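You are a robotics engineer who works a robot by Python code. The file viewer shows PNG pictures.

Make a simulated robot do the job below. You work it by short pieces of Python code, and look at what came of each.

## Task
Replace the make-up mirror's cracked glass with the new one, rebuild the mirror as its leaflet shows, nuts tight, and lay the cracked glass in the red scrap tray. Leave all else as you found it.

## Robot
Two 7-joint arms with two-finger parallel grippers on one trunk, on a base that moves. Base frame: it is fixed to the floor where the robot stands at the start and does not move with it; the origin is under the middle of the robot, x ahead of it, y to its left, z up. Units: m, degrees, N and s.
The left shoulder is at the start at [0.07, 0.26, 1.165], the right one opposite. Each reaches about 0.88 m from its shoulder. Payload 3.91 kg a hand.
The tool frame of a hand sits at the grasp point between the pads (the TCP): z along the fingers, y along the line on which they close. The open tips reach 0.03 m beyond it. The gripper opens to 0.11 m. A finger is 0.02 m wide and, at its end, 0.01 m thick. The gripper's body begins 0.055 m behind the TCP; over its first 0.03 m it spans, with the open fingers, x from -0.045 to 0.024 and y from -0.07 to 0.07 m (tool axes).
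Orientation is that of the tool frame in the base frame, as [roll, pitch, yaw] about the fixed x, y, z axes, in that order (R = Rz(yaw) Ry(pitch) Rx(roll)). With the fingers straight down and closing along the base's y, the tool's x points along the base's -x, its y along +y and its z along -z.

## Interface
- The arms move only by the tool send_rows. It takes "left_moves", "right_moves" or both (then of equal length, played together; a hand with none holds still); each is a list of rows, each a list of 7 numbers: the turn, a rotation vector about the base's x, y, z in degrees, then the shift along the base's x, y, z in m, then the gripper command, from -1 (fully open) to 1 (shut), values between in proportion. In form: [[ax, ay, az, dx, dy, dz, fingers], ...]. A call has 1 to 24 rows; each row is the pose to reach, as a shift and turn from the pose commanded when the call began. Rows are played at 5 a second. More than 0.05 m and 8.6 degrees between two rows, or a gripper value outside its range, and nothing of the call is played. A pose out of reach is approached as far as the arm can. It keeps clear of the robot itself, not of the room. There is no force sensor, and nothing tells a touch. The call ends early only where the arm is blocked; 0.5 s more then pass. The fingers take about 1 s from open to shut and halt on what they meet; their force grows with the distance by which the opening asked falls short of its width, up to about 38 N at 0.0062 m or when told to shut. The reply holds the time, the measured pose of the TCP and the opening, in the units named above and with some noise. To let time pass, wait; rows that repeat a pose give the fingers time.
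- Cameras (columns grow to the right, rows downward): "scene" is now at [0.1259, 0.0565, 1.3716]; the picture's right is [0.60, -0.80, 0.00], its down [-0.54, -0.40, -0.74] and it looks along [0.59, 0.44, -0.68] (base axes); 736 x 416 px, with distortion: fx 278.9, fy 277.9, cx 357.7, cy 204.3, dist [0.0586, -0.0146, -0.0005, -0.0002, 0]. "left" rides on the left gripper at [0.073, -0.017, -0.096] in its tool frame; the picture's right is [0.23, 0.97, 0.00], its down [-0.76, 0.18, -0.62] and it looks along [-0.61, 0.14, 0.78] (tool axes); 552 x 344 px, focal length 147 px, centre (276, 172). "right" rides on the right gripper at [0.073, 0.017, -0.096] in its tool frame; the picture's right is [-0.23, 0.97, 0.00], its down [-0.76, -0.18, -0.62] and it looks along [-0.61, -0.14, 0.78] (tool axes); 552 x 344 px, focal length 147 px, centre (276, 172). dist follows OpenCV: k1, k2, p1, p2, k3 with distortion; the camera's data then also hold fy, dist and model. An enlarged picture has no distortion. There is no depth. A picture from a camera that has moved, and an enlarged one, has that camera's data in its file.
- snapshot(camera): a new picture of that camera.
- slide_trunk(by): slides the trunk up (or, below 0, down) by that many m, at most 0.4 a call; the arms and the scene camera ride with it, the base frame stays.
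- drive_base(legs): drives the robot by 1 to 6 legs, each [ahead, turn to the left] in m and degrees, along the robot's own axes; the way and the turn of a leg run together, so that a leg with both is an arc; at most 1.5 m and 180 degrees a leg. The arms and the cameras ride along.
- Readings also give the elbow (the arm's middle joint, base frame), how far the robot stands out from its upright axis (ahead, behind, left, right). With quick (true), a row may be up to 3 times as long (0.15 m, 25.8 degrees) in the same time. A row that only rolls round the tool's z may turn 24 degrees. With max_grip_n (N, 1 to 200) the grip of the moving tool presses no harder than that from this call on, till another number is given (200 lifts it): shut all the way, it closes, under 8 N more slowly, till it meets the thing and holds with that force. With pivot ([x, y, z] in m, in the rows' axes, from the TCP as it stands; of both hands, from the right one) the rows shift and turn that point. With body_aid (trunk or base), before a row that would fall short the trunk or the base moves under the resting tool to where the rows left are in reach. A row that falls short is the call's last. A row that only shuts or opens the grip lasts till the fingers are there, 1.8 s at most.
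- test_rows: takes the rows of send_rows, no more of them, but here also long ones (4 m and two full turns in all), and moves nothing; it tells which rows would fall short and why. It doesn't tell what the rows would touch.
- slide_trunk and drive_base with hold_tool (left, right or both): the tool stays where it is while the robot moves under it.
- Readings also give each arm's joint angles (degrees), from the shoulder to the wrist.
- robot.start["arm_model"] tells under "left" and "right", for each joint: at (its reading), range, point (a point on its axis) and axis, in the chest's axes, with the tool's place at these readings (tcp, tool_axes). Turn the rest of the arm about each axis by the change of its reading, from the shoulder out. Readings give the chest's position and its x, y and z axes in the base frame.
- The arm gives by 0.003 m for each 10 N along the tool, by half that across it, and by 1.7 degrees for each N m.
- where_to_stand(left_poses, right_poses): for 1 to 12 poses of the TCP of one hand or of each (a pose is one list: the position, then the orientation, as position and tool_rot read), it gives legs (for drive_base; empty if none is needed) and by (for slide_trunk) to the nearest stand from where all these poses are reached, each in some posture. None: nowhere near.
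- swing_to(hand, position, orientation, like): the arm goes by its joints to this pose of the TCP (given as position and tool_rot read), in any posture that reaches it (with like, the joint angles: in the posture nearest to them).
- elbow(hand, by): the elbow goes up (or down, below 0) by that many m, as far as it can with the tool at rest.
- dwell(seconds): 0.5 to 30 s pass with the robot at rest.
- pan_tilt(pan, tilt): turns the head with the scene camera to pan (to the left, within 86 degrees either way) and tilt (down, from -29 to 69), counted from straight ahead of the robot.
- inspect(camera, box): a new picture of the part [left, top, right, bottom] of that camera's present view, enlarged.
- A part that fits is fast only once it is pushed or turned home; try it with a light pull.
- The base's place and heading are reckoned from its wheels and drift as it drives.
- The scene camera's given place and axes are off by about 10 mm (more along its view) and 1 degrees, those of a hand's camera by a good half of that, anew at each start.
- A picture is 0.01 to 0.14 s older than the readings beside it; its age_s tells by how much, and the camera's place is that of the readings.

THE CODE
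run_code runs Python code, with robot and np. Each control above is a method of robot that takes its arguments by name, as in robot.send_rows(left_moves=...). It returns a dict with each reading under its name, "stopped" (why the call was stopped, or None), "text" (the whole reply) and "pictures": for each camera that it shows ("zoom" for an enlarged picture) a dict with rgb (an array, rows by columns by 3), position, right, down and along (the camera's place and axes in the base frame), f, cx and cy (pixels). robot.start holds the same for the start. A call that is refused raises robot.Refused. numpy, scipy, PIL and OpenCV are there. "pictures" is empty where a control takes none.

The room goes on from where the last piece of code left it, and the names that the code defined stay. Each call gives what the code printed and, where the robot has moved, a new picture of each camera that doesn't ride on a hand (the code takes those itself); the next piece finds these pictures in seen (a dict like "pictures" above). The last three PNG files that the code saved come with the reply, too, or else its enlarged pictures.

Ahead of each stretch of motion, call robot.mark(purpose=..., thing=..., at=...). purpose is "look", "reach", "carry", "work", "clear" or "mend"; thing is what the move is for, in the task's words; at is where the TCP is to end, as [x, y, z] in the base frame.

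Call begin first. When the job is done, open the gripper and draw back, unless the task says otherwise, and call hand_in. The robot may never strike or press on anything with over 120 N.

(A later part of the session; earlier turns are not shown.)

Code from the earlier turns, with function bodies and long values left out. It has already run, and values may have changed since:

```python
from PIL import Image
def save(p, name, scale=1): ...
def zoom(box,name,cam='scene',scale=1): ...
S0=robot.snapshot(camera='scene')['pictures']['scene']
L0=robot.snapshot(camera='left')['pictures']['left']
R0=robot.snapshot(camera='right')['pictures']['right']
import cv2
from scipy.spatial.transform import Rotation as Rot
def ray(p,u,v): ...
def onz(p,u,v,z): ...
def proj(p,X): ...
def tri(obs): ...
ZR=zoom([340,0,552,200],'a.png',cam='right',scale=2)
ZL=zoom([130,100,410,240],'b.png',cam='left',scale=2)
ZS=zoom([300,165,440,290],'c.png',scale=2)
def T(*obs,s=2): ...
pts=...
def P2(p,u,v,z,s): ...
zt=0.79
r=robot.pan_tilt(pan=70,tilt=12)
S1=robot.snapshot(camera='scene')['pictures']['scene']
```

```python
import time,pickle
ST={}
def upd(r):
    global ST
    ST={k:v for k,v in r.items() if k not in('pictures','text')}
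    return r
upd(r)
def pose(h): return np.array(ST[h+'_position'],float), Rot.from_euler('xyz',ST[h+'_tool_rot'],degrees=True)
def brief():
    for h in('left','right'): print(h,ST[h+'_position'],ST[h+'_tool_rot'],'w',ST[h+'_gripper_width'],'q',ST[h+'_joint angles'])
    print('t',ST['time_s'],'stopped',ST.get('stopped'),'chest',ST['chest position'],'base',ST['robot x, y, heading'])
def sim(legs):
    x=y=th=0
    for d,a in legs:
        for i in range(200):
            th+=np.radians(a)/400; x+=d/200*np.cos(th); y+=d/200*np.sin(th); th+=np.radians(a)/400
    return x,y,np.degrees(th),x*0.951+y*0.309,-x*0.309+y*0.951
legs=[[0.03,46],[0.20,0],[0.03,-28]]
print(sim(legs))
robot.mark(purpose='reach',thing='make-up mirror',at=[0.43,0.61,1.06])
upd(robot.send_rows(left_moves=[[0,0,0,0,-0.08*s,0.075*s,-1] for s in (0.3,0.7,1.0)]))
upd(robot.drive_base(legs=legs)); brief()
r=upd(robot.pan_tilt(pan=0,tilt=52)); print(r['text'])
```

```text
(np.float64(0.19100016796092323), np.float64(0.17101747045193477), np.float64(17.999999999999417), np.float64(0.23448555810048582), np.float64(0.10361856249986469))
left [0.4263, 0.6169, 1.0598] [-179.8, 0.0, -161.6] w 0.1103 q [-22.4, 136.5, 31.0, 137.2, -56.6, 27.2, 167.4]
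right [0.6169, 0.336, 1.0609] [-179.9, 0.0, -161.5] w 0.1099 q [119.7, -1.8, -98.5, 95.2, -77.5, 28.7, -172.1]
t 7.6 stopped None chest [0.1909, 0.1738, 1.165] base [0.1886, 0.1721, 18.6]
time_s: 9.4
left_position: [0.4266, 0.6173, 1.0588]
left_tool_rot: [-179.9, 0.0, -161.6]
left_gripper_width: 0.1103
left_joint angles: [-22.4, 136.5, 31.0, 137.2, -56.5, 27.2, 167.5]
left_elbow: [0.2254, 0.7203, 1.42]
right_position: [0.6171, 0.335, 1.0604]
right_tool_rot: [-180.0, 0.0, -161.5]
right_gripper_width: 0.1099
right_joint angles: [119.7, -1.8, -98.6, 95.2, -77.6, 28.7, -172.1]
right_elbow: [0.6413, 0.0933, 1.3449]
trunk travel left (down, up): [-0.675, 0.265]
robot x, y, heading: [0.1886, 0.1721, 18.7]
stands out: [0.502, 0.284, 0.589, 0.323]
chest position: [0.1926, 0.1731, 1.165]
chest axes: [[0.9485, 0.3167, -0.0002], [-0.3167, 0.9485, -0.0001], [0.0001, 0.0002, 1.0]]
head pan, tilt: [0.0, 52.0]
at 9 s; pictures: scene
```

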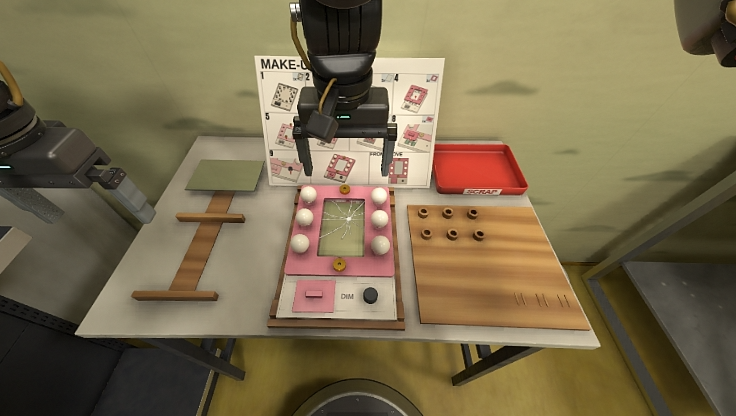

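```python
def snap(cam):
    r=robot.snapshot(camera=cam); upd(r) if 'left_position' in r else None
    p=r['pictures'][cam]; p['cam']=cam; return p
def zoom(box,name=None,cam='scene',scale=2):
    r=robot.inspect(camera=cam,box=[int(round(b)) for b in box]); z=r['pictures']['zoom']; z['cam']=cam
    if name: save(z,name,scale)
    return z
r=robot.snapshot(camera='right'); print(r['text'])
S2=snap('scene');L2=snap('left');R2=snap('right')
save(L2,'a.png',2.5);save(R2,'b.png',2.5)
ZS2=zoom([255,175,425,335],'c.png')
```

```text
taken
at 9 s; pictures: a.png, b.png, c.png
```

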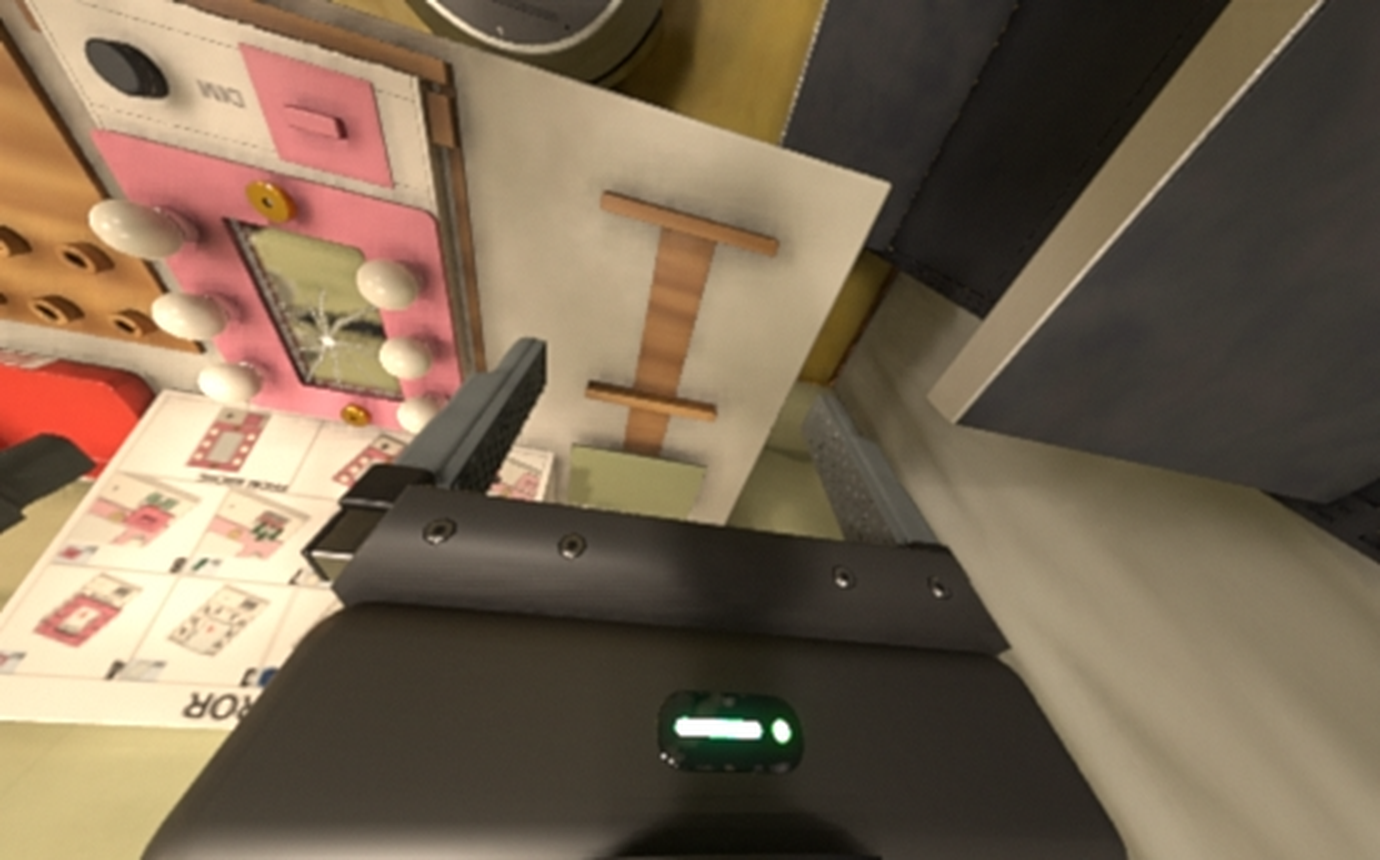

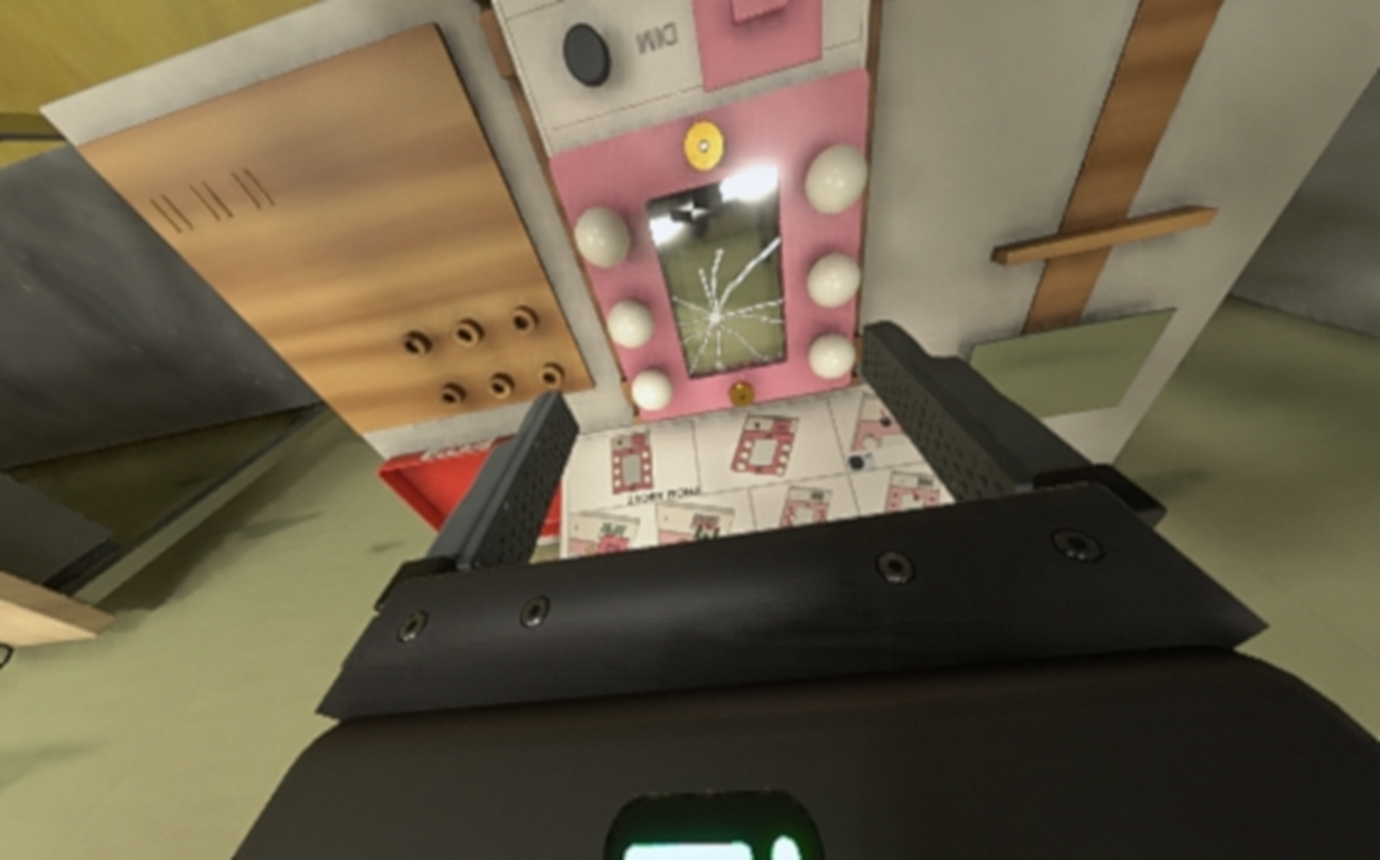

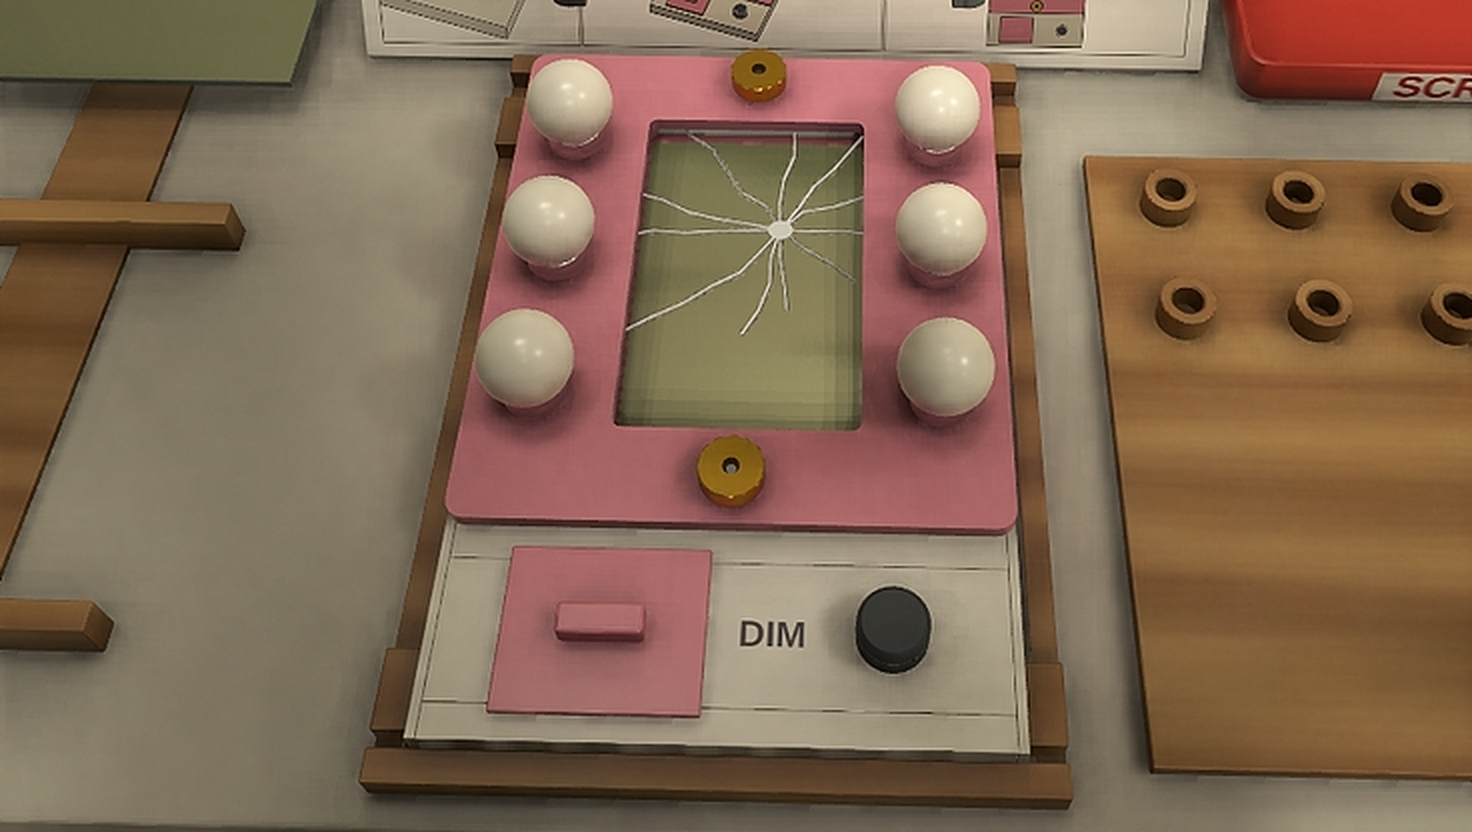

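```python
VIEWS={}
def mosaic(cam,region=None,k=4):
    b=snap(cam); H,W=b['rgb'].shape[:2]
    f=b['f']*k; cx=b['cx']*k; cy=b['cy']*k
    # base layer
    if cam=='scene':
        K=np.array([[b['f'],0,b['cx']-0.5],[0,b['fy'],b['cy']-0.5],[0,0,1]]); K2=np.array([[f,0,cx-0.5],[0,f,cy-0.5],[0,0,1]])
        m1,m2=cv2.initUndistortRectifyMap(K,np.array(b['dist']),None,K2,(W*k,H*k),cv2.CV_32FC1)
        img=cv2.remap(b['rgb'],m1,m2,cv2.INTER_CUBIC)
    else: img=cv2.resize(b['rgb'],(W*k,H*k),interpolation=cv2.INTER_CUBIC)
    poss=[b['position']];Rs=[np.stack([b['right'],b['down'],b['along']],1)]
    if region is None: region=[0,0,W,H if cam=='scene' else 230]
    tw,th=int(W/k),int(H/k)
    l,t,rr,bb=[int(x) for x in region]; l=max(l,0);t=max(t,0);rr=min(rr,W);bb=min(bb,H)
    nx=max(1,int(np.ceil((rr-l-6)/(tw-6)))); ny=max(1,int(np.ceil((bb-t-6)/(th-6))))
    xs=np.linspace(l,rr-tw,nx) if nx>1 else [(l+rr-tw)/2]; ys=np.linspace(t,bb-th,ny) if ny>1 else [(t+bb-th)/2]
    for y0 in ys:
        for x0 in xs:
            x0=int(np.clip(x0,0,W-tw));y0=int(np.clip(y0,0,H-th))
            z=zoom([x0,y0,x0+tw,y0+th],cam=cam)
            s=f/z['f']
            M=np.array([[s,0,(0.5-z['cx'])*s+cx-0.5],[0,s,(0.5-z['cy'])*s+cy-0.5]])
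            w=cv2.warpAffine(z['rgb'],M,(W*k,H*k),flags=cv2.INTER_CUBIC)
            mk=np.zeros((H,W),np.uint8);mk[3:-3,3:-3]=1
            mk=cv2.warpAffine(mk,M,(W*k,H*k),flags=cv2.INTER_NEAREST)>0
            img[mk]=w[mk]
            poss.append(z['position']);Rs.append(np.stack([z['right'],z['down'],z['along']],1))
    R=Rot.from_matrix(np.array(Rs)).mean().as_matrix()
    v=dict(cam=cam,rgb=img,f=f,cx=cx,cy=cy,position=np.mean(poss,0),right=R[:,0],down=R[:,1],along=R[:,2],k=k,st=dict(ST),spread=np.std(poss,0))
    return v
t0=time.time()
VIEWS['S2']=mosaic('scene',[60,130,620,360],k=5); print(time.time()-t0)
VIEWS['R2']=mosaic('right',None,k=5); print(time.time()-t0)
VIEWS['L2']=mosaic('left',[0,0,380,230],k=5); print(time.time()-t0)
for n in VIEWS: print(n,VIEWS[n]['position'],VIEWS[n]['spread'])
Image.fromarray(VIEWS['R2']['rgb'][0:1000,700:2200]).save('a.png')
Image.fromarray(VIEWS['L2']['rgb'][0:1000,0:1600]).save('b.png')
Image.fromarray(VIEWS['S2']['rgb'][850:1750,1250:2650]).save('c.png')
```

```text
12.276556015014648
25.125604152679443
34.834349632263184
S2 [0.3188 0.2152 1.3569] [0. 0. 0.]
R2 [0.5447 0.3279 1.1563] [0. 0. 0.]
L2 [0.3638 0.5786 1.1555] [0. 0. 0.]
at 9 s; pictures: a.png, b.png, c.png
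```

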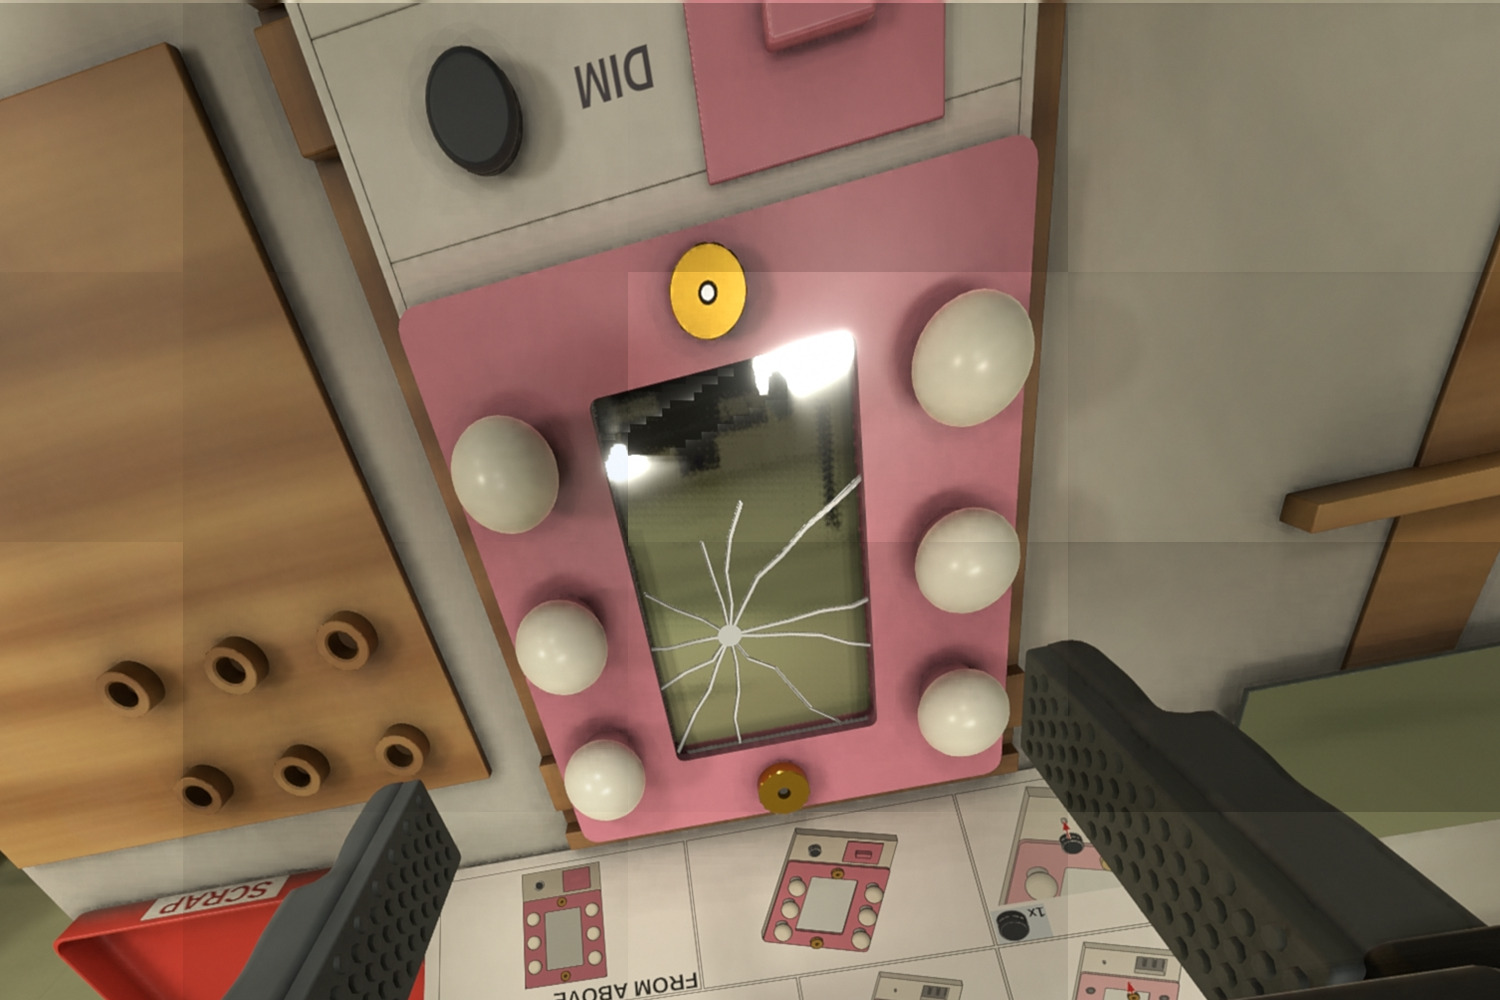

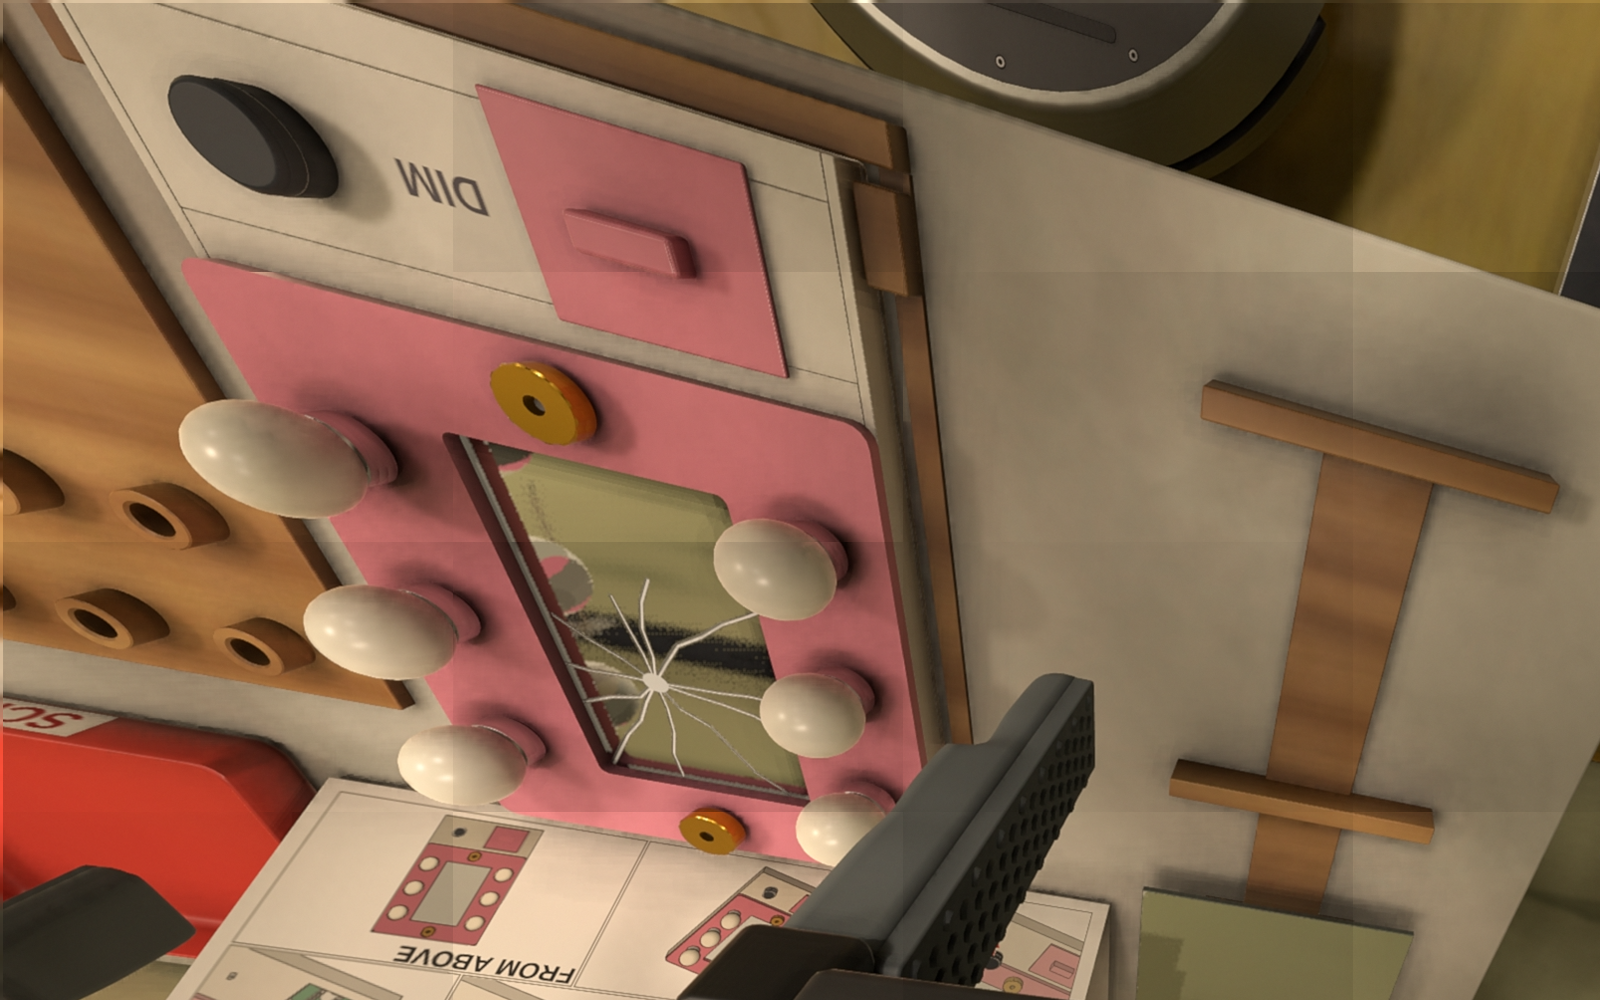

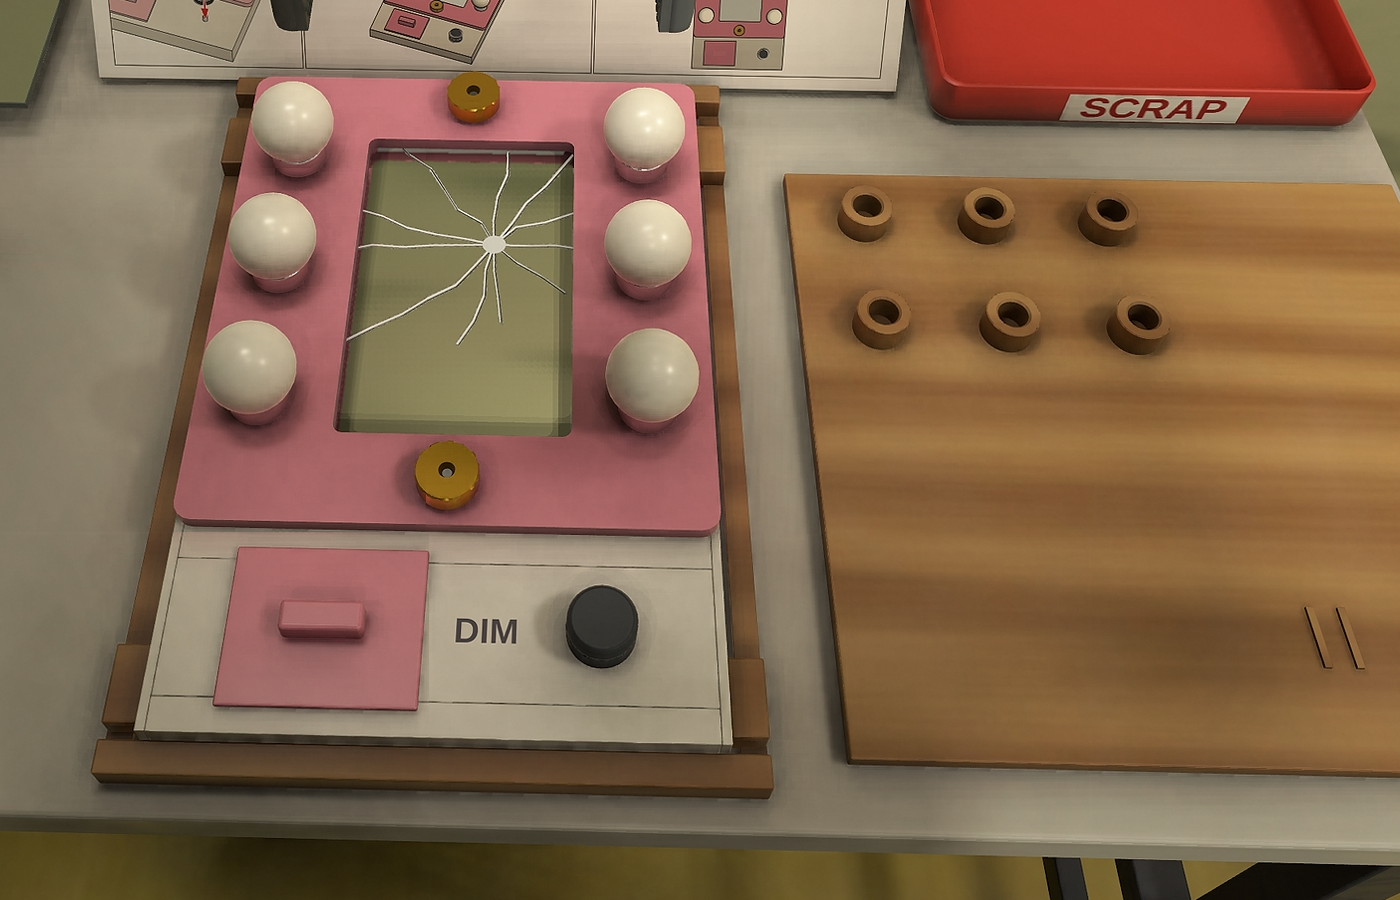

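```python
from scipy.optimize import least_squares
from scipy import ndimage as ndi
def Rof(p): return np.stack([p['right'],p['down'],p['along']],1)
def sample(v,X):
    sh=X.shape[:-1]; uv=proj(v,X.reshape(-1,3)).reshape(*sh,2).astype(np.float32)
    return cv2.remap(v['rgb'],uv[...,0]-0.5,uv[...,1]-0.5,cv2.INTER_CUBIC)
def circfit(v,c,e1,e2,r,w,n=72,it=3,sign=0,ang=None):
    c=np.array(c,float)
    for k in range(it):
        th=np.linspace(0,2*np.pi,n,endpoint=False) if ang is None else np.radians(np.linspace(ang[0],ang[1],n))
        rs=r+np.linspace(-w,w,41)
        D=np.cos(th)[:,None]*e1+np.sin(th)[:,None]*e2
        I=sample(v,c+D[:,None,:]*rs[None,:,None]).astype(float)
        g=ndi.gaussian_filter1d(I,1.2,axis=1,order=1)
        G=np.linalg.norm(g,axis=2) if sign==0 else sign*g.sum(2)
        j=np.argmax(G[:,2:-2],1)+2; a,b,d=[G[np.arange(n),j+o] for o in(-1,0,1)]
        rr=rs[j]+np.clip(0.5*(a-d)/(a-2*b+d-1e-9),-1,1)*(rs[1]-rs[0])
        P=np.stack([np.cos(th)*rr,np.sin(th)*rr],1)
        s=least_squares(lambda x:(np.linalg.norm(P-x[:2],axis=1)-x[2])/(0.012*r),[0,0,r],loss='cauchy',x_scale=r)
        c=c+s.x[0]*e1+s.x[1]*e2; r=s.x[2]; w=max(w*0.6,r*0.12)
    return c,r,float(np.mean(np.abs(s.fun)<2))
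def sphere(v,u,vv,dist,r=0.02):
    o,d=ray(v,u,vv); e1=np.cross(d,[0,0,1.]) if abs(d[2])<0.99 else np.cross(d,[1.,0,0]); e1/=np.linalg.norm(e1); e2=np.cross(d,e1)
    c,r,q=circfit(v,o+d*dist,e1,e2,r,r*0.25)
    return proj(v,c)[0],r/np.linalg.norm(c-o),q
EX,EY,EZ=np.eye(3)
def hcirc(v,u,vv,z,r,w=None,sign=0,ang=None):
    c,r,q=circfit(v,onz(v,u,vv,z),EX,EY,r,w or r*0.3,sign=sign,ang=ang); return proj(v,c)[0],r,q
OBS={}  # (view,name)->(u,v,sigma px)
off={'R2':(700,0),'L2':(0,0),'S2':(1250,850)}
bul={'R2':dict(bR1=(505,474),bR2=(561,647),bR3=(605,780),bL1=(973,358),bL2=(967,560),bL3=(963,712)),
'L2':dict(bR1=(275,458),bR2=(380,632),bR3=(463,764),bL1=(776,570),bL2=(813,715)),
'S2':dict(bR1=(652,374),bR2=(648,243),bR3=(644,128),bL1=(250,365),bL2=(273,236),bL3=(293,122))}
for n,D in bul.items():
    v=VIEWS[n]
    for k,(u,w) in D.items():
        u+=off[n][0];w+=off[n][1]; dist=np.linalg.norm(onz(v,u,w,0.865)-v['position'])
        uv,a,q=sphere(v,u,w,dist); OBS[n,k]=(*uv,0.7); print(n,k,uv-[u,w],round(a*dist,4),q)
hol={'R2':dict(nutN=(708,292),nutF=(784,793),h00=(343,645),h01=(232,670),h02=(124,693),h10=(400,755),h11=(298,775),h12=(200,794)),
'L2':dict(nutN=(534,404),nutF=(707,836),h00=(151,519),h10=(249,652),h11=(95,625)),
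'S2':dict(nutN=(447,468),nutF=(473,90),h00=(884,311),h01=(1013,313),h02=(1142,316),h10=(868,205),h11=(989,207),h12=(1112,210))}
for n,D in hol.items():
    v=VIEWS[n]
    for k,(u,w) in D.items():
        u+=off[n][0];w+=off[n][1]
        if k[0]=='n': uv,a,q=hcirc(v,u,w,0.845,0.0035,sign=1) if (n,k)!=('R2','nutN') else hcirc(v,u,w,0.845,0.014)
        else: uv,a,q=hcirc(v,u,w,0.805,0.007,sign=1)
        OBS[n,k]=(*uv,0.8); print(n,k,uv-[u,w],round(a,4),q)
```

```text
R2 bR1 [0.932  2.4344] 0.0188 1.0
R2 bR2 [1.0284 1.1901] 0.0189 0.9722222222222222
R2 bR3 [0.2659 0.2455] 0.0189 0.9861111111111112
R2 bL1 [-1.6348  2.8745] 0.0188 1.0
R2 bL2 [-0.4385  1.6551] 0.0188 0.9722222222222222
R2 bL3 [-0.1614  0.9508] 0.0189 0.9444444444444444
L2 bR1 [3.7512 2.9979] 0.0185 0.8055555555555556
L2 bR2 [3.4655 1.2168] 0.0184 0.7916666666666666
L2 bR3 [1.4394 1.7211] 0.0183 0.6805555555555556
L2 bL1 [1.5143 0.8725] 0.0183 0.9861111111111112
L2 bL2 [1.5254 0.9266] 0.0184 0.8888888888888888
S2 bR1 [0.164 1.168] 0.0188 1.0
S2 bR2 [-0.1224  0.3736] 0.0188 0.9861111111111112
S2 bR3 [0.2388 0.321 ] 0.0187 0.9027777777777778
S2 bL1 [-0.5369  2.0338] 0.0188 0.9166666666666666
S2 bL2 [-0.506   0.0904] 0.0188 0.8333333333333334
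S2 bL3 [-0.3157  0.0081] 0.0187 0.7916666666666666
R2 nutN [0.0619 0.8153] 0.0126 1.0
R2 nutF [0.3001 0.3572] 0.0032 0.4444444444444444
R2 h00 [-0.1092  0.4286] 0.0072 0.6666666666666666
R2 h01 [-1.0986  0.6806] 0.0071 0.7777777777777778
R2 h02 [-0.3911  1.7202] 0.0071 0.6388888888888888
R2 h10 [-0.1004  0.8052] 0.0071 0.5694444444444444
R2 h11 [-0.6119  1.3009] 0.0071 0.6805555555555556
R2 h12 [-1.3608  2.1412] 0.007 0.6527777777777778
L2 nutN [-0.1392  1.7148] 0.0032 0.4722222222222222
L2 nutF [-0.3386  0.7693] 0.0032 0.3611111111111111
L2 h00 [1.1808 1.1131] 0.007 0.625
L2 h10 [1.0705 0.2456] 0.007 0.5277777777777778
L2 h11 [ 0.5896 -1.086 ] 0.0069 0.5833333333333334
S2 nutN [-0.189   1.7418] 0.0034 0.7083333333333334
S2 nutF [0.3734 0.5286] 0.0033 0.6944444444444444
S2 h00 [-0.0618  1.0285] 0.007 0.9583333333333334
S2 h01 [0.307  1.5209] 0.007 0.9444444444444444
S2 h02 [1.3334 1.0194] 0.007 0.9861111111111112
S2 h10 [-0.7398  0.9599] 0.007 0.9444444444444444
S2 h11 [0.2748 1.293 ] 0.007 0.8611111111111112
S2 h12 [-0.0881  0.5492] 0.007 0.9722222222222222
at 9 s; pictures: none, as the robot has not moved
```

```python
from PIL import ImageDraw
def tcp_of(v,h):
    s=v['st']; return np.array(s[h+'_position']),Rot.from_euler('xyz',s[h+'_tool_rot'],degrees=True).as_matrix(),s[h+'_gripper_width']
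def crop(v,cu,cv_,half,sc,marks=(),grid=20):
    l=int(cu-half);t=int(cv_-half)
    im=Image.fromarray(v['rgb']).crop((l,t,l+2*half,t+2*half)).resize((int(2*half*sc),int(2*half*sc)),Image.BICUBIC)
    d=ImageDraw.Draw(im)
    for g in range((l//grid+1)*grid,l+2*half,grid): d.line([((g-l)*sc,0),((g-l)*sc,8)],fill='cyan'); d.text(((g-l)*sc+2,8),str(g),fill='cyan')
    for g in range((t//grid+1)*grid,t+2*half,grid): d.line([(0,(g-t)*sc),(8,(g-t)*sc)],fill='cyan'); d.text((10,(g-t)*sc-5),str(g),fill='cyan')
    for u,w in marks:
        x=(u-l)*sc;y=(w-t)*sc; d.line([(x-5,y),(x+5,y)],fill='red'); d.line([(x,y-5),(x,y+5)],fill='red')
    return im
def montage(ims,name,cols=3):
    w=max(i.width for i in ims);h=max(i.height for i in ims);rows=(len(ims)+cols-1)//cols
    M=Image.new('RGB',(w*min(cols,len(ims)),h*rows))
    for i,im in enumerate(ims): M.paste(im,((i%cols)*w,(i//cols)*h))
    M.save(name)
def gamma(im,g=0.6): return im.point(lambda x:int(255*(x/255)**g))
ims=[]
for n,h in(('R2','right'),('L2','left'),('S2','right')):
    v=VIEWS[n];p,R,w=tcp_of(v,h)
    for sy in(-1,1):
        X=np.array([p+R@[x,sy*(w/2+dy),0.03] for x in(-0.01,0.01) for dy in(0,0.01)])
        uv=proj(v,X); c=uv.mean(0); print(n,sy,uv.round(1).tolist())
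        ims.append(gamma(crop(v,c[0],c[1],100,2.5,uv,40)))
montage(ims,'a.png',3)
```

```text
R2 -1 [[1142.9, 839.6], [1100.1, 848.0], [1100.2, 761.2], [1054.3, 771.0]]
R2 1 [[1669.1, 736.7], [1722.8, 726.2], [1670.5, 639.3], [1729.3, 626.7]]
L2 -1 [[1093.8, 741.5], [1040.6, 731.1], [1092.8, 645.3], [1034.7, 632.9]]
L2 1 [[1617.1, 843.5], [1659.5, 851.8], [1659.4, 766.1], [1704.8, 775.8]]
S2 -1 [[1895.9, 839.9], [1926.2, 839.9], [1899.0, 883.9], [1930.1, 883.9]]
S2 1 [[1563.5, 840.2], [1533.2, 840.2], [1557.4, 884.2], [1526.3, 884.2]]
at 9 s; pictures: a.png
```

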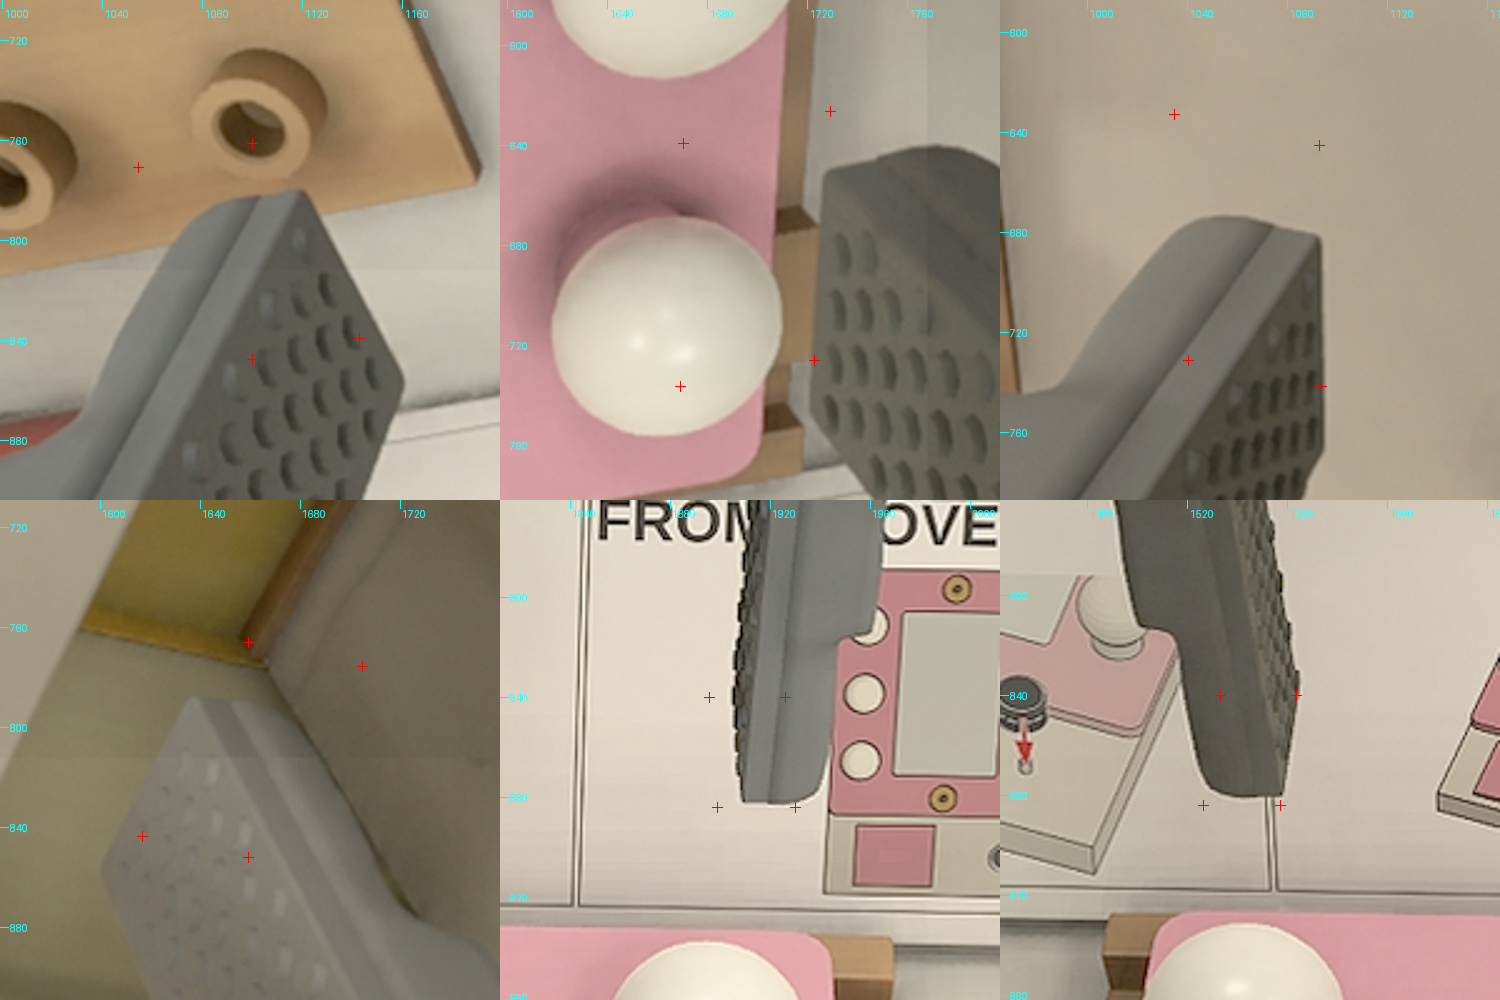

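```python
for n,p,c in(('ZS',ZS,'scene'),('ZR',ZR,'right'),('ZL',ZL,'left')):
    VIEWS[n]=dict(p,cam=c,pre=True)
VIEWS['S0']=dict(S0,cam='scene',pre=True);VIEWS['L0']=dict(L0,cam='left',pre=True);VIEWS['R0']=dict(R0,cam='right',pre=True)
nm={id(ZS):'ZS',id(ZR):'ZR',id(ZL):'ZL'}
for k,o in pts.items():
    for p,u,w in o:
        n=nm[id(p)]
        if k[0]=='b' and k[1] in 'LR':
            dist=np.linalg.norm(onz(p,u/2,w/2,0.865)-p['position']); uv,a,q=sphere(p,u/2,w/2,dist,0.0188); OBS[n,k]=(*uv,0.5)
        else: OBS[n,k]=(u/2,w/2+0.3,0.8)
for k,(u,w) in dict(bR2=(1010,258),bR3=(1040,163)).items():
    uv,a,q=sphere(ZS,u/2,w/2,np.linalg.norm(onz(ZS,u/2,w/2,0.865)-ZS['position']),0.0188); OBS['ZS',k]=(*uv,0.5)
man={'R2':dict(cov_fr=(710,184),cov_fl=(944,116),board_nl=(165,43),board_fl=(487,777),crack=(729,636),glass_nr=(1245,689),rackF_r_n=(1287,493),rackF_r_f=(1314,502)),
'L2':dict(cov_nr=(476,85),cov_nl=(742,162),cov_fl=(787,378),cov_fr=(560,319),crack=(655,683),glass_nr=(1143,889),glass_nl=(1413,935),leaf_l=(1109,904),leaf_r=(328,778),board_fl=(403,708)),
'S2':dict(cov_fl=(238,547),cov_fr=(429,551),cov_nl=(214,705),cov_nr=(417,709),board_nl=(847,760),board_fl=(785,174),crack=(494,244),leaf_l=(100,77),leaf_r=(897,90),glass_nr=(26,102))}
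del man['R2']['rackF_r_n'],man['R2']['rackF_r_f']
for n,D in man.items():
    for k,(u,w) in D.items(): OBS[n,k]=(u+off[n][0],w+off[n][1]+0.5,1.5)
OBS['ZS','crack']=(855/2,251/2,0.7); OBS['ZR','crack']=(652/2,537/2,0.7); OBS['ZS','board_fl']=(1192/2,266/2,0.8)
FING=[('R2','right',1,-1,1120.5,779.5),('R2','right',-1,-1,1161.5,857),('R2','right',1,1,1726,650),('R2','right',-1,1,1720.5,745),
('L2','left',1,-1,1093.5,681),('L2','left',-1,-1,1095,767),('L2','left',1,1,1637,787.5),('L2','left',-1,1,1600,857),
('S2','right',1,-1,1908.5,881.5),('S2','right',-1,-1,1904.5,838),('S2','right',1,1,1557.5,880),('S2','right',-1,1,1565,836)]
GROUPS=[['bL1','bL2','bL3','bR1','bR2','bR3'],['h00','h01','h02','h10','h11','h12'],['nutN','nutF'],['cov_fl','cov_fr','cov_nl','cov_nr'],['board_nl','board_fl']]
CAL={c:np.zeros(6) for c in('scene','left','right')}
VC={}; PT={}
def corr(v,cal=None,vc=None,pre=None):
    c=(cal or CAL)[v['cam']]; R=Rof(v); p=np.array(v['position'])+R@c[:3]; R=R@Rot.from_rotvec(c[3:]).as_matrix()
    if vc is not None: p=p+vc[:3]; R=Rot.from_rotvec(vc[3:]).as_matrix()@R
    if v.get('pre') and pre is not None:
        Q=Rot.from_rotvec([0,0,pre[2]]).as_matrix(); p=Q@p+[pre[0],pre[1],0]; R=Q@R
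    return dict(v,position=p,right=R[:,0],down=R[:,1],along=R[:,2])
def BA(verbose=True):
    global CAL,VC,PT,FG,PRE
    names=sorted({k for n,k in OBS}); names=[k for k in names if sum(1 for n,kk in OBS if kk==k)>=2]
    vs=sorted({n for n,k in OBS}|{f[0] for f in FING})
    X0=np.array([tri([(corr(VIEWS[n]),*OBS[n,kk][:2]) for n,kk in OBS if kk==k])[0] for k in names])
    idx={k:i for i,k in enumerate(names)}
    ob={n:([idx[k] for nn,k in OBS if nn==n and k in idx],np.array([OBS[nn,k] for nn,k in OBS if nn==n and k in idx])) for n in vs}
    def un(x):
        cal={c:x[6*i:6*i+6] for i,c in enumerate(('scene','left','right'))}
        return cal,x[18:21],x[21:24],{n:x[24+6*i:30+6*i] for i,n in enumerate(vs)},x[24+6*len(vs):].reshape(-1,3)
    def res(x,det=False):
        cal,pre,fg,vc,X=un(x); r=[];D={}
        cv_={n:corr(VIEWS[n],cal,vc[n],pre) for n in vs}
        for n in vs:
            I,o=ob[n]
            if len(I):
                e=proj(cv_[n],X[I])-o[:,:2]; r.append((e/o[:,2:]).ravel()); D[n]=[(names[i],ee.round(1).tolist()) for i,ee in zip(I,e)]
            r.append(vc[n]/np.array([0.0004]*3+[0.001]*3))
        for n,h,sx,sy,u,w in FING:
            p,R,wd=tcp_of(VIEWS[n],h); vv=corr(VIEWS[n],cal) if VIEWS[n]['cam']==h else cv_[n]
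            e=proj(vv,p+R@[sx*(0.01+fg[0]),sy*(wd/2+fg[1]),0.03+fg[2]])[0]-[u,w]; r.append(e/(1.5 if VIEWS[n]['cam']==h else 2.0)); D.setdefault('F'+n,[]).append(e.round(1).tolist())
        r.append(fg/[0.001,0.0007,0.001]); r.append(pre/[0.01,0.01,0.02])
        r.append(cal['scene']/([0.008,0.008,0.015]+[0.015]*3))
        for c in('left','right'): r.append(cal[c]/([0.004,0.004,0.008]+[0.008]*3))
        for g in GROUPS:
            I=[idx[k] for k in g if k in idx]
            if len(I)>1: r.append((X[I,2]-X[I,2].mean())/0.0003)
        return D if det else np.concatenate(r)
    x0=np.concatenate([CAL['scene'],CAL['left'],CAL['right'],np.zeros(6+6*len(vs)),X0.ravel()])
    s=least_squares(res,x0,x_scale=0.001,loss='soft_l1')
    CAL,PRE,FG,VC,X=un(s.x); PT=dict(zip(names,X))
    C=np.sqrt(np.diag(np.linalg.inv(s.jac.T@s.jac)))
    print('cost',s.cost,len(s.fun))
    for i,c in enumerate(('scene','left','right')): print(c,(CAL[c][:3]*1000).round(1),np.degrees(CAL[c][3:]).round(2),'sd',(C[6*i:6*i+3]*1000).round(1),np.degrees(C[6*i+3:6*i+6]).round(2))
    print('pre',PRE,'fg',FG)
    if verbose:
        for n,d in res(s.x,True).items(): print(n,d)
        for n in vs: print(n,(VC[n][:3]*1000).round(1),np.degrees(VC[n][3:]).round(2))
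        for k in names: print(k,PT[k],(C[24+6*len(vs)+3*idx[k]:][:3]*1000).round(1))
def V(n): return corr(VIEWS[n],CAL,VC.get(n),PRE)
BA()
```

```text
cost 32.07730282265572 320
scene [-2.5  6.5  7.1] [ 0.86  0.02 -0.2 ] sd [1.3 1.5 1.4] [0.14 0.14 0.1 ]
left [ 0.4 -4.3 -7.1] [-0.25  0.51  0.72] sd [0.3 0.8 1.3] [0.14 0.11 0.09]
right [-6.2 -3.1  7. ] [ 0.18 -0.13  0.26] sd [0.3 0.8 1.2] [0.16 0.11 0.08]
pre [0.     0.0004 0.0015] fg [-0.0005  0.0002 -0.0003]
L2 [('bR1', [-0.0, -0.0]), ('bR2', [0.1, -0.1]), ('bR3', [0.1, -0.1]), ('bL1', [-0.1, 0.1]), ('bL2', [-0.1, 0.2]), ('nutN', [-0.1, 0.1]), ('nutF', [-0.1, 0.2]), ('h00', [0.1, -0.3]), ('h10', [-0.0, -0.0]), ('h11', [0.0, -0.2]), ('cov_nr', [-0.1, -0.1]), ('cov_nl', [-1.2, 1.4]), ('cov_fl', [0.6, -0.0]), ('cov_fr', [0.3, -0.3]), ('crack', [0.1, -0.1]), ('glass_nr', [-0.1, -0.0]), ('leaf_l', [-0.0, 0.3]), ('leaf_r', [0.0, -0.3]), ('board_fl', [0.5, 0.6])]
R2 [('bR1', [-0.1, 0.3]), ('bR2', [-0.1, 0.1]), ('bR3', [-0.1, -0.1]), ('bL1', [-0.1, 0.0]), ('bL2', [-0.2, -0.0]), ('bL3', [-0.4, -0.1]), ('nutN', [0.1, -0.1]), ('nutF', [-0.1, -0.3]), ('h00', [-0.1, 0.2]), ('h01', [-0.0, 0.1]), ('h02', [-0.0, 0.1]), ('h10', [0.0, -0.1]), ('h11', [0.1, -0.1]), ('h12', [0.1, -0.1]), ('cov_fr', [-0.3, -0.5]), ('cov_fl', [0.1, -0.7]), ('board_nl', [2.2, -0.9]), ('board_fl', [2.6, -0.6]), ('crack', [0.8, -0.7]), ('glass_nr', [0.7, 1.3])]
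S2 [('bR1', [0.0, 0.1]), ('bR2', [0.1, -0.0]), ('bR3', [0.0, -0.1]), ('bL1', [0.0, 0.1]), ('bL2', [-0.1, 0.0]), ('bL3', [-0.2, -0.3]), ('nutN', [-0.2, -0.0]), ('nutF', [-0.3, -0.0]), ('h00', [-0.1, 0.1]), ('h01', [-0.0, 0.1]), ('h02', [-0.1, 0.1]), ('h10', [-0.1, -0.0]), ('h11', [-0.0, -0.0]), ('h12', [0.1, 0.0]), ('cov_fl', [0.9, 0.0]), ('cov_fr', [-0.7, 0.3]), ('cov_nl', [0.2, -0.4]), ('cov_nr', [-0.2, -0.6]), ('board_nl', [3.3, -0.6]), ('board_fl', [0.5, 0.5]), ('crack', [0.1, -0.6]), ('leaf_l', [0.0, 0.2]), ('leaf_r', [-0.0, -0.3]), ('glass_nr', [0.4, 1.7])]
ZL [('nutN', [0.4, -0.3]), ('bL1', [0.1, 0.1]), ('cov_nl', [-0.3, -0.5]), ('cov_fl', [0.7, 0.2]), ('cov_fr', [1.3, 0.0]), ('base_nl', [-0.4, 0.3]), ('base_nr', [-0.2, 0.1]), ('board_nl', [-1.9, 0.6])]
ZR [('nutN', [-0.9, 0.5]), ('nutF', [-0.1, 1.6]), ('bL1', [0.1, 0.0]), ('bL2', [0.0, -0.1]), ('bL3', [-0.0, -0.1]), ('bR1', [-0.0, -0.2]), ('cov_nl', [0.2, -1.0]), ('cov_fl', [-0.2, -0.2]), ('cov_fr', [-0.4, 0.8]), ('cov_nr', [-0.1, 0.3]), ('base_nl', [-0.1, 0.1]), ('base_nr', [0.0, 0.9]), ('board_nl', [0.0, -0.5]), ('h00', [1.7, -0.1]), ('h10', [0.1, 1.1]), ('h11', [0.0, 1.0]), ('crack', [-0.1, -1.3])]
ZS [('nutN', [0.0, 0.0]), ('nutF', [0.1, 0.2]), ('bL1', [-0.1, 0.1]), ('bL2', [-0.1, -0.0]), ('bL3', [-0.1, -0.0]), ('bR1', [-0.2, -0.0]), ('cov_nl', [-0.2, -0.1]), ('cov_fl', [0.7, -0.3]), ('cov_fr', [0.4, -0.3]), ('cov_nr', [-0.3, 0.5]), ('base_nl', [-0.7, 0.0]), ('base_nr', [-0.5, 0.3]), ('board_nl', [-0.2, -0.3]), ('h00', [0.6, -0.2]), ('h10', [0.1, 0.2]), ('h11', [0.2, -0.0]), ('bR2', [-0.1, 0.0]), ('bR3', [-0.0, -0.0]), ('crack', [0.6, -0.3]), ('board_fl', [0.8, 0.5])]
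FR2 [[-0.5, 0.2], [0.0, -0.2], [0.4, -0.6], [0.3, 1.7]]
FL2 [[0.3, 0.3], [-0.0, -0.3], [-0.1, -0.2], [0.2, -0.3]]
FS2 [[-0.7, -0.6], [0.2, 1.0], [2.4, -0.2], [1.0, 1.9]]
L2 [ 0.1 -0.1 -0. ] [ 0.02  0.01 -0.02]
R2 [-0.2 -0.  -0.2] [0.02 0.06 0.  ]
S2 [ 0.1 -0.2 -0.1] [-0.04 -0.   -0.  ]
ZL [0.  0.  0.2] [-0.02 -0.01  0.01]
ZR [ 0.1 -0.2 -0.1] [-0.04 -0.02 -0.  ]
ZS [-0.2  0.1  0.1] [0.03 0.01 0.01]
bL1 [0.5595 0.4212 0.8536] [0.8 0.5 1.5]
bL2 [0.6226 0.4409 0.8536] [0.9 0.5 1.5]
bL3 [0.6858 0.4605 0.8536] [1.  0.6 1.5]
bR1 [0.6084 0.2645 0.8536] [0.9 0.5 1.5]
bR2 [0.6716 0.284  0.8537] [1.  0.5 1.5]
bR3 [0.7348 0.3037 0.8536] [1.1 0.6 1.5]
base_nl [0.4235 0.4078 0.8183] [0.9 1.  1.8]
base_nr [0.4885 0.1976 0.8192] [1.1 0.7 1.7]
board_fl [0.7701 0.2372 0.8037] [1.5 0.9 1.7]
board_nl [0.5025 0.1544 0.8035] [1.  0.7 1.7]
cov_fl [0.4991 0.402  0.8211] [0.9 0.5 1.5]
cov_fr [0.5215 0.33   0.8211] [0.9 0.5 1.5]
cov_nl [0.4406 0.3833 0.821 ] [0.8 0.6 1.5]
cov_nr [0.4632 0.3117 0.8211] [0.8 0.6 1.5]
crack [0.6738 0.357  0.818 ] [1.1 0.6 1.7]
glass_nr [0.6776 0.6079 0.8214] [1.5 1.1 2. ]
h00 [0.6942 0.1778 0.8184] [1.1 0.7 1.6]
h01 [0.7115 0.1223 0.8184] [1.2 0.9 1.6]
h02 [0.7289 0.0667 0.8184] [1.3 1.  1.6]
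h10 [0.7517 0.1956 0.8184] [1.3 0.7 1.6]
h11 [0.769  0.1401 0.8185] [1.3 0.9 1.6]
h12 [0.7864 0.0844 0.8185] [1.4 1.1 1.7]
leaf_l [0.7198 0.5956 0.802 ] [2.1 1.2 2.5]
leaf_r [0.8456 0.1938 0.8031] [2.  1.2 2. ]
nutF [0.7446 0.3929 0.8379] [1.2 0.6 1.5]
nutN [0.5495 0.3322 0.8379] [0.8 0.5 1.5]
at 9 s; pictures: none, as the robot has not moved
```

```python
def setframe():
    global O,YAW,RT
    O=(PT['nutN']+PT['nutF'])/2; O[2]=0
    d=(PT['bL3']-PT['bL1'])+(PT['bR3']-PT['bR1'])+(PT['nutF']-PT['nutN']); YAW=np.degrees(np.arctan2(d[1],d[0])); RT=Rot.from_euler('z',YAW,degrees=True).as_matrix()
setframe(); print(O,YAW)
def W(a,b=None,z=None):
    if b is not None: a=[a,b,z]
    return np.asarray(a,float)@RT.T+O
def Tb(X): return (np.asarray(X,float)-O)@RT
for k in PT: print(k,(Tb(PT[k])*1000).round(1))
def ortho(v,z,a0,a1,b0,b1,res=0.00025,grid=0.01,marks=(),g=0.8):
    # picture: up = +a, left = +b
    aa=np.arange(a1,a0,-res)-res/2; bb=np.arange(b1,b0,-res)-res/2
    A,B=np.meshgrid(aa,bb,indexing='ij'); X=W(np.stack([A,B,np.full_like(A,z)],-1))
    I=sample(v,X); I[((X-v['position'])@v['along'])<=0]=0
    im=gamma(Image.fromarray(I),g); d=ImageDraw.Draw(im)
    for x in np.arange(np.ceil(a0/grid),a1/grid)*grid:
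        y=(a1-x)/res; d.line([(0,y),(10,y)],fill='cyan'); d.text((12,y-5),'%d'%round(x*1000),fill='cyan')
        for xb in np.arange(np.ceil(b0/grid),b1/grid)*grid: xx=(b1-xb)/res; d.point([(xx,y),(xx+1,y),(xx,y+1),(xx-1,y),(xx,y-1)],fill='cyan')
    for x in np.arange(np.ceil(b0/grid),b1/grid)*grid:
        y=(b1-x)/res; d.line([(y,0),(y,10)],fill='cyan'); d.text((y-8,12),'%d'%round(x*1000),fill='cyan')
    for a,b in marks:
        x=(b1-b)/res;y=(a1-a)/res; d.line([(x-6,y),(x+6,y)],fill='red'); d.line([(x,y-6),(x,y+6)],fill='red')
    return im
montage([ortho(V(n),0.828,-0.14,0.14,-0.13,0.13,res=0.0004,grid=0.02) for n in('S2','R2','L2')],'a.png')
montage([ortho(V(n),0.821,0.08,0.24,0.2,0.4,res=0.0004,grid=0.02) for n in('S2','R2','L2')],'b.png')
ims=[]
for n,k in(('L2','bR1'),('L2','bR3'),('S2','bR3'),('ZS','bL3'),('L2','nutN'),('S2','nutF')):
    v=V(n);c=proj(v,PT[k]-[0,0,0.012])[0]; hf=int(v['f']*0.04/np.linalg.norm(PT[k]-v['position'])*(1.7 if n=='L2' else 1)); ims.append(crop(v,c[0],c[1],hf,250/hf,grid=50))
montage(ims,'c.png')
```

```text
[0.6471 0.3625 0.    ] 17.277032719992512
bL1 [-66.2  82.  853.6]
bL2 [ -0.1  82.1 853.6]
bL3 [ 66.1  82.1 853.6]
bR1 [-66.  -82.2 853.6]
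bR2 [  0.1 -82.2 853.7]
bR3 [ 66.3 -82.2 853.6]
base_nl [-200.   109.7  818.3]
base_nr [-200.4 -110.4  819.2]
board_fl [  80.2 -156.2  803.7]
board_nl [-199.9 -155.7  803.5]
cov_fl [-129.6   81.7  821.1]
cov_fr [-129.6    6.3  821.1]
cov_nl [-191.    81.2  821. ]
cov_nr [-190.7    6.1  821.1]
crack [ 23.9 -13.2 818. ]
glass_nr [102.  225.3 821.4]
h00 [  -9.9 -190.4  818.4]
h01 [  -9.8 -248.5  818.4]
h02 [  -9.7 -306.8  818.4]
h10 [  50.3 -190.4  818.4]
h11 [  50.4 -248.6  818.5]
h12 [  50.5 -306.9  818.5]
leaf_l [138.6 200.9 802. ]
leaf_r [ 139.5 -220.1  803.1]
nutF [102.2   0.  837.9]
nutN [-102.2   -0.   837.9]
at 9 s; pictures: a.png, b.png, c.png
```

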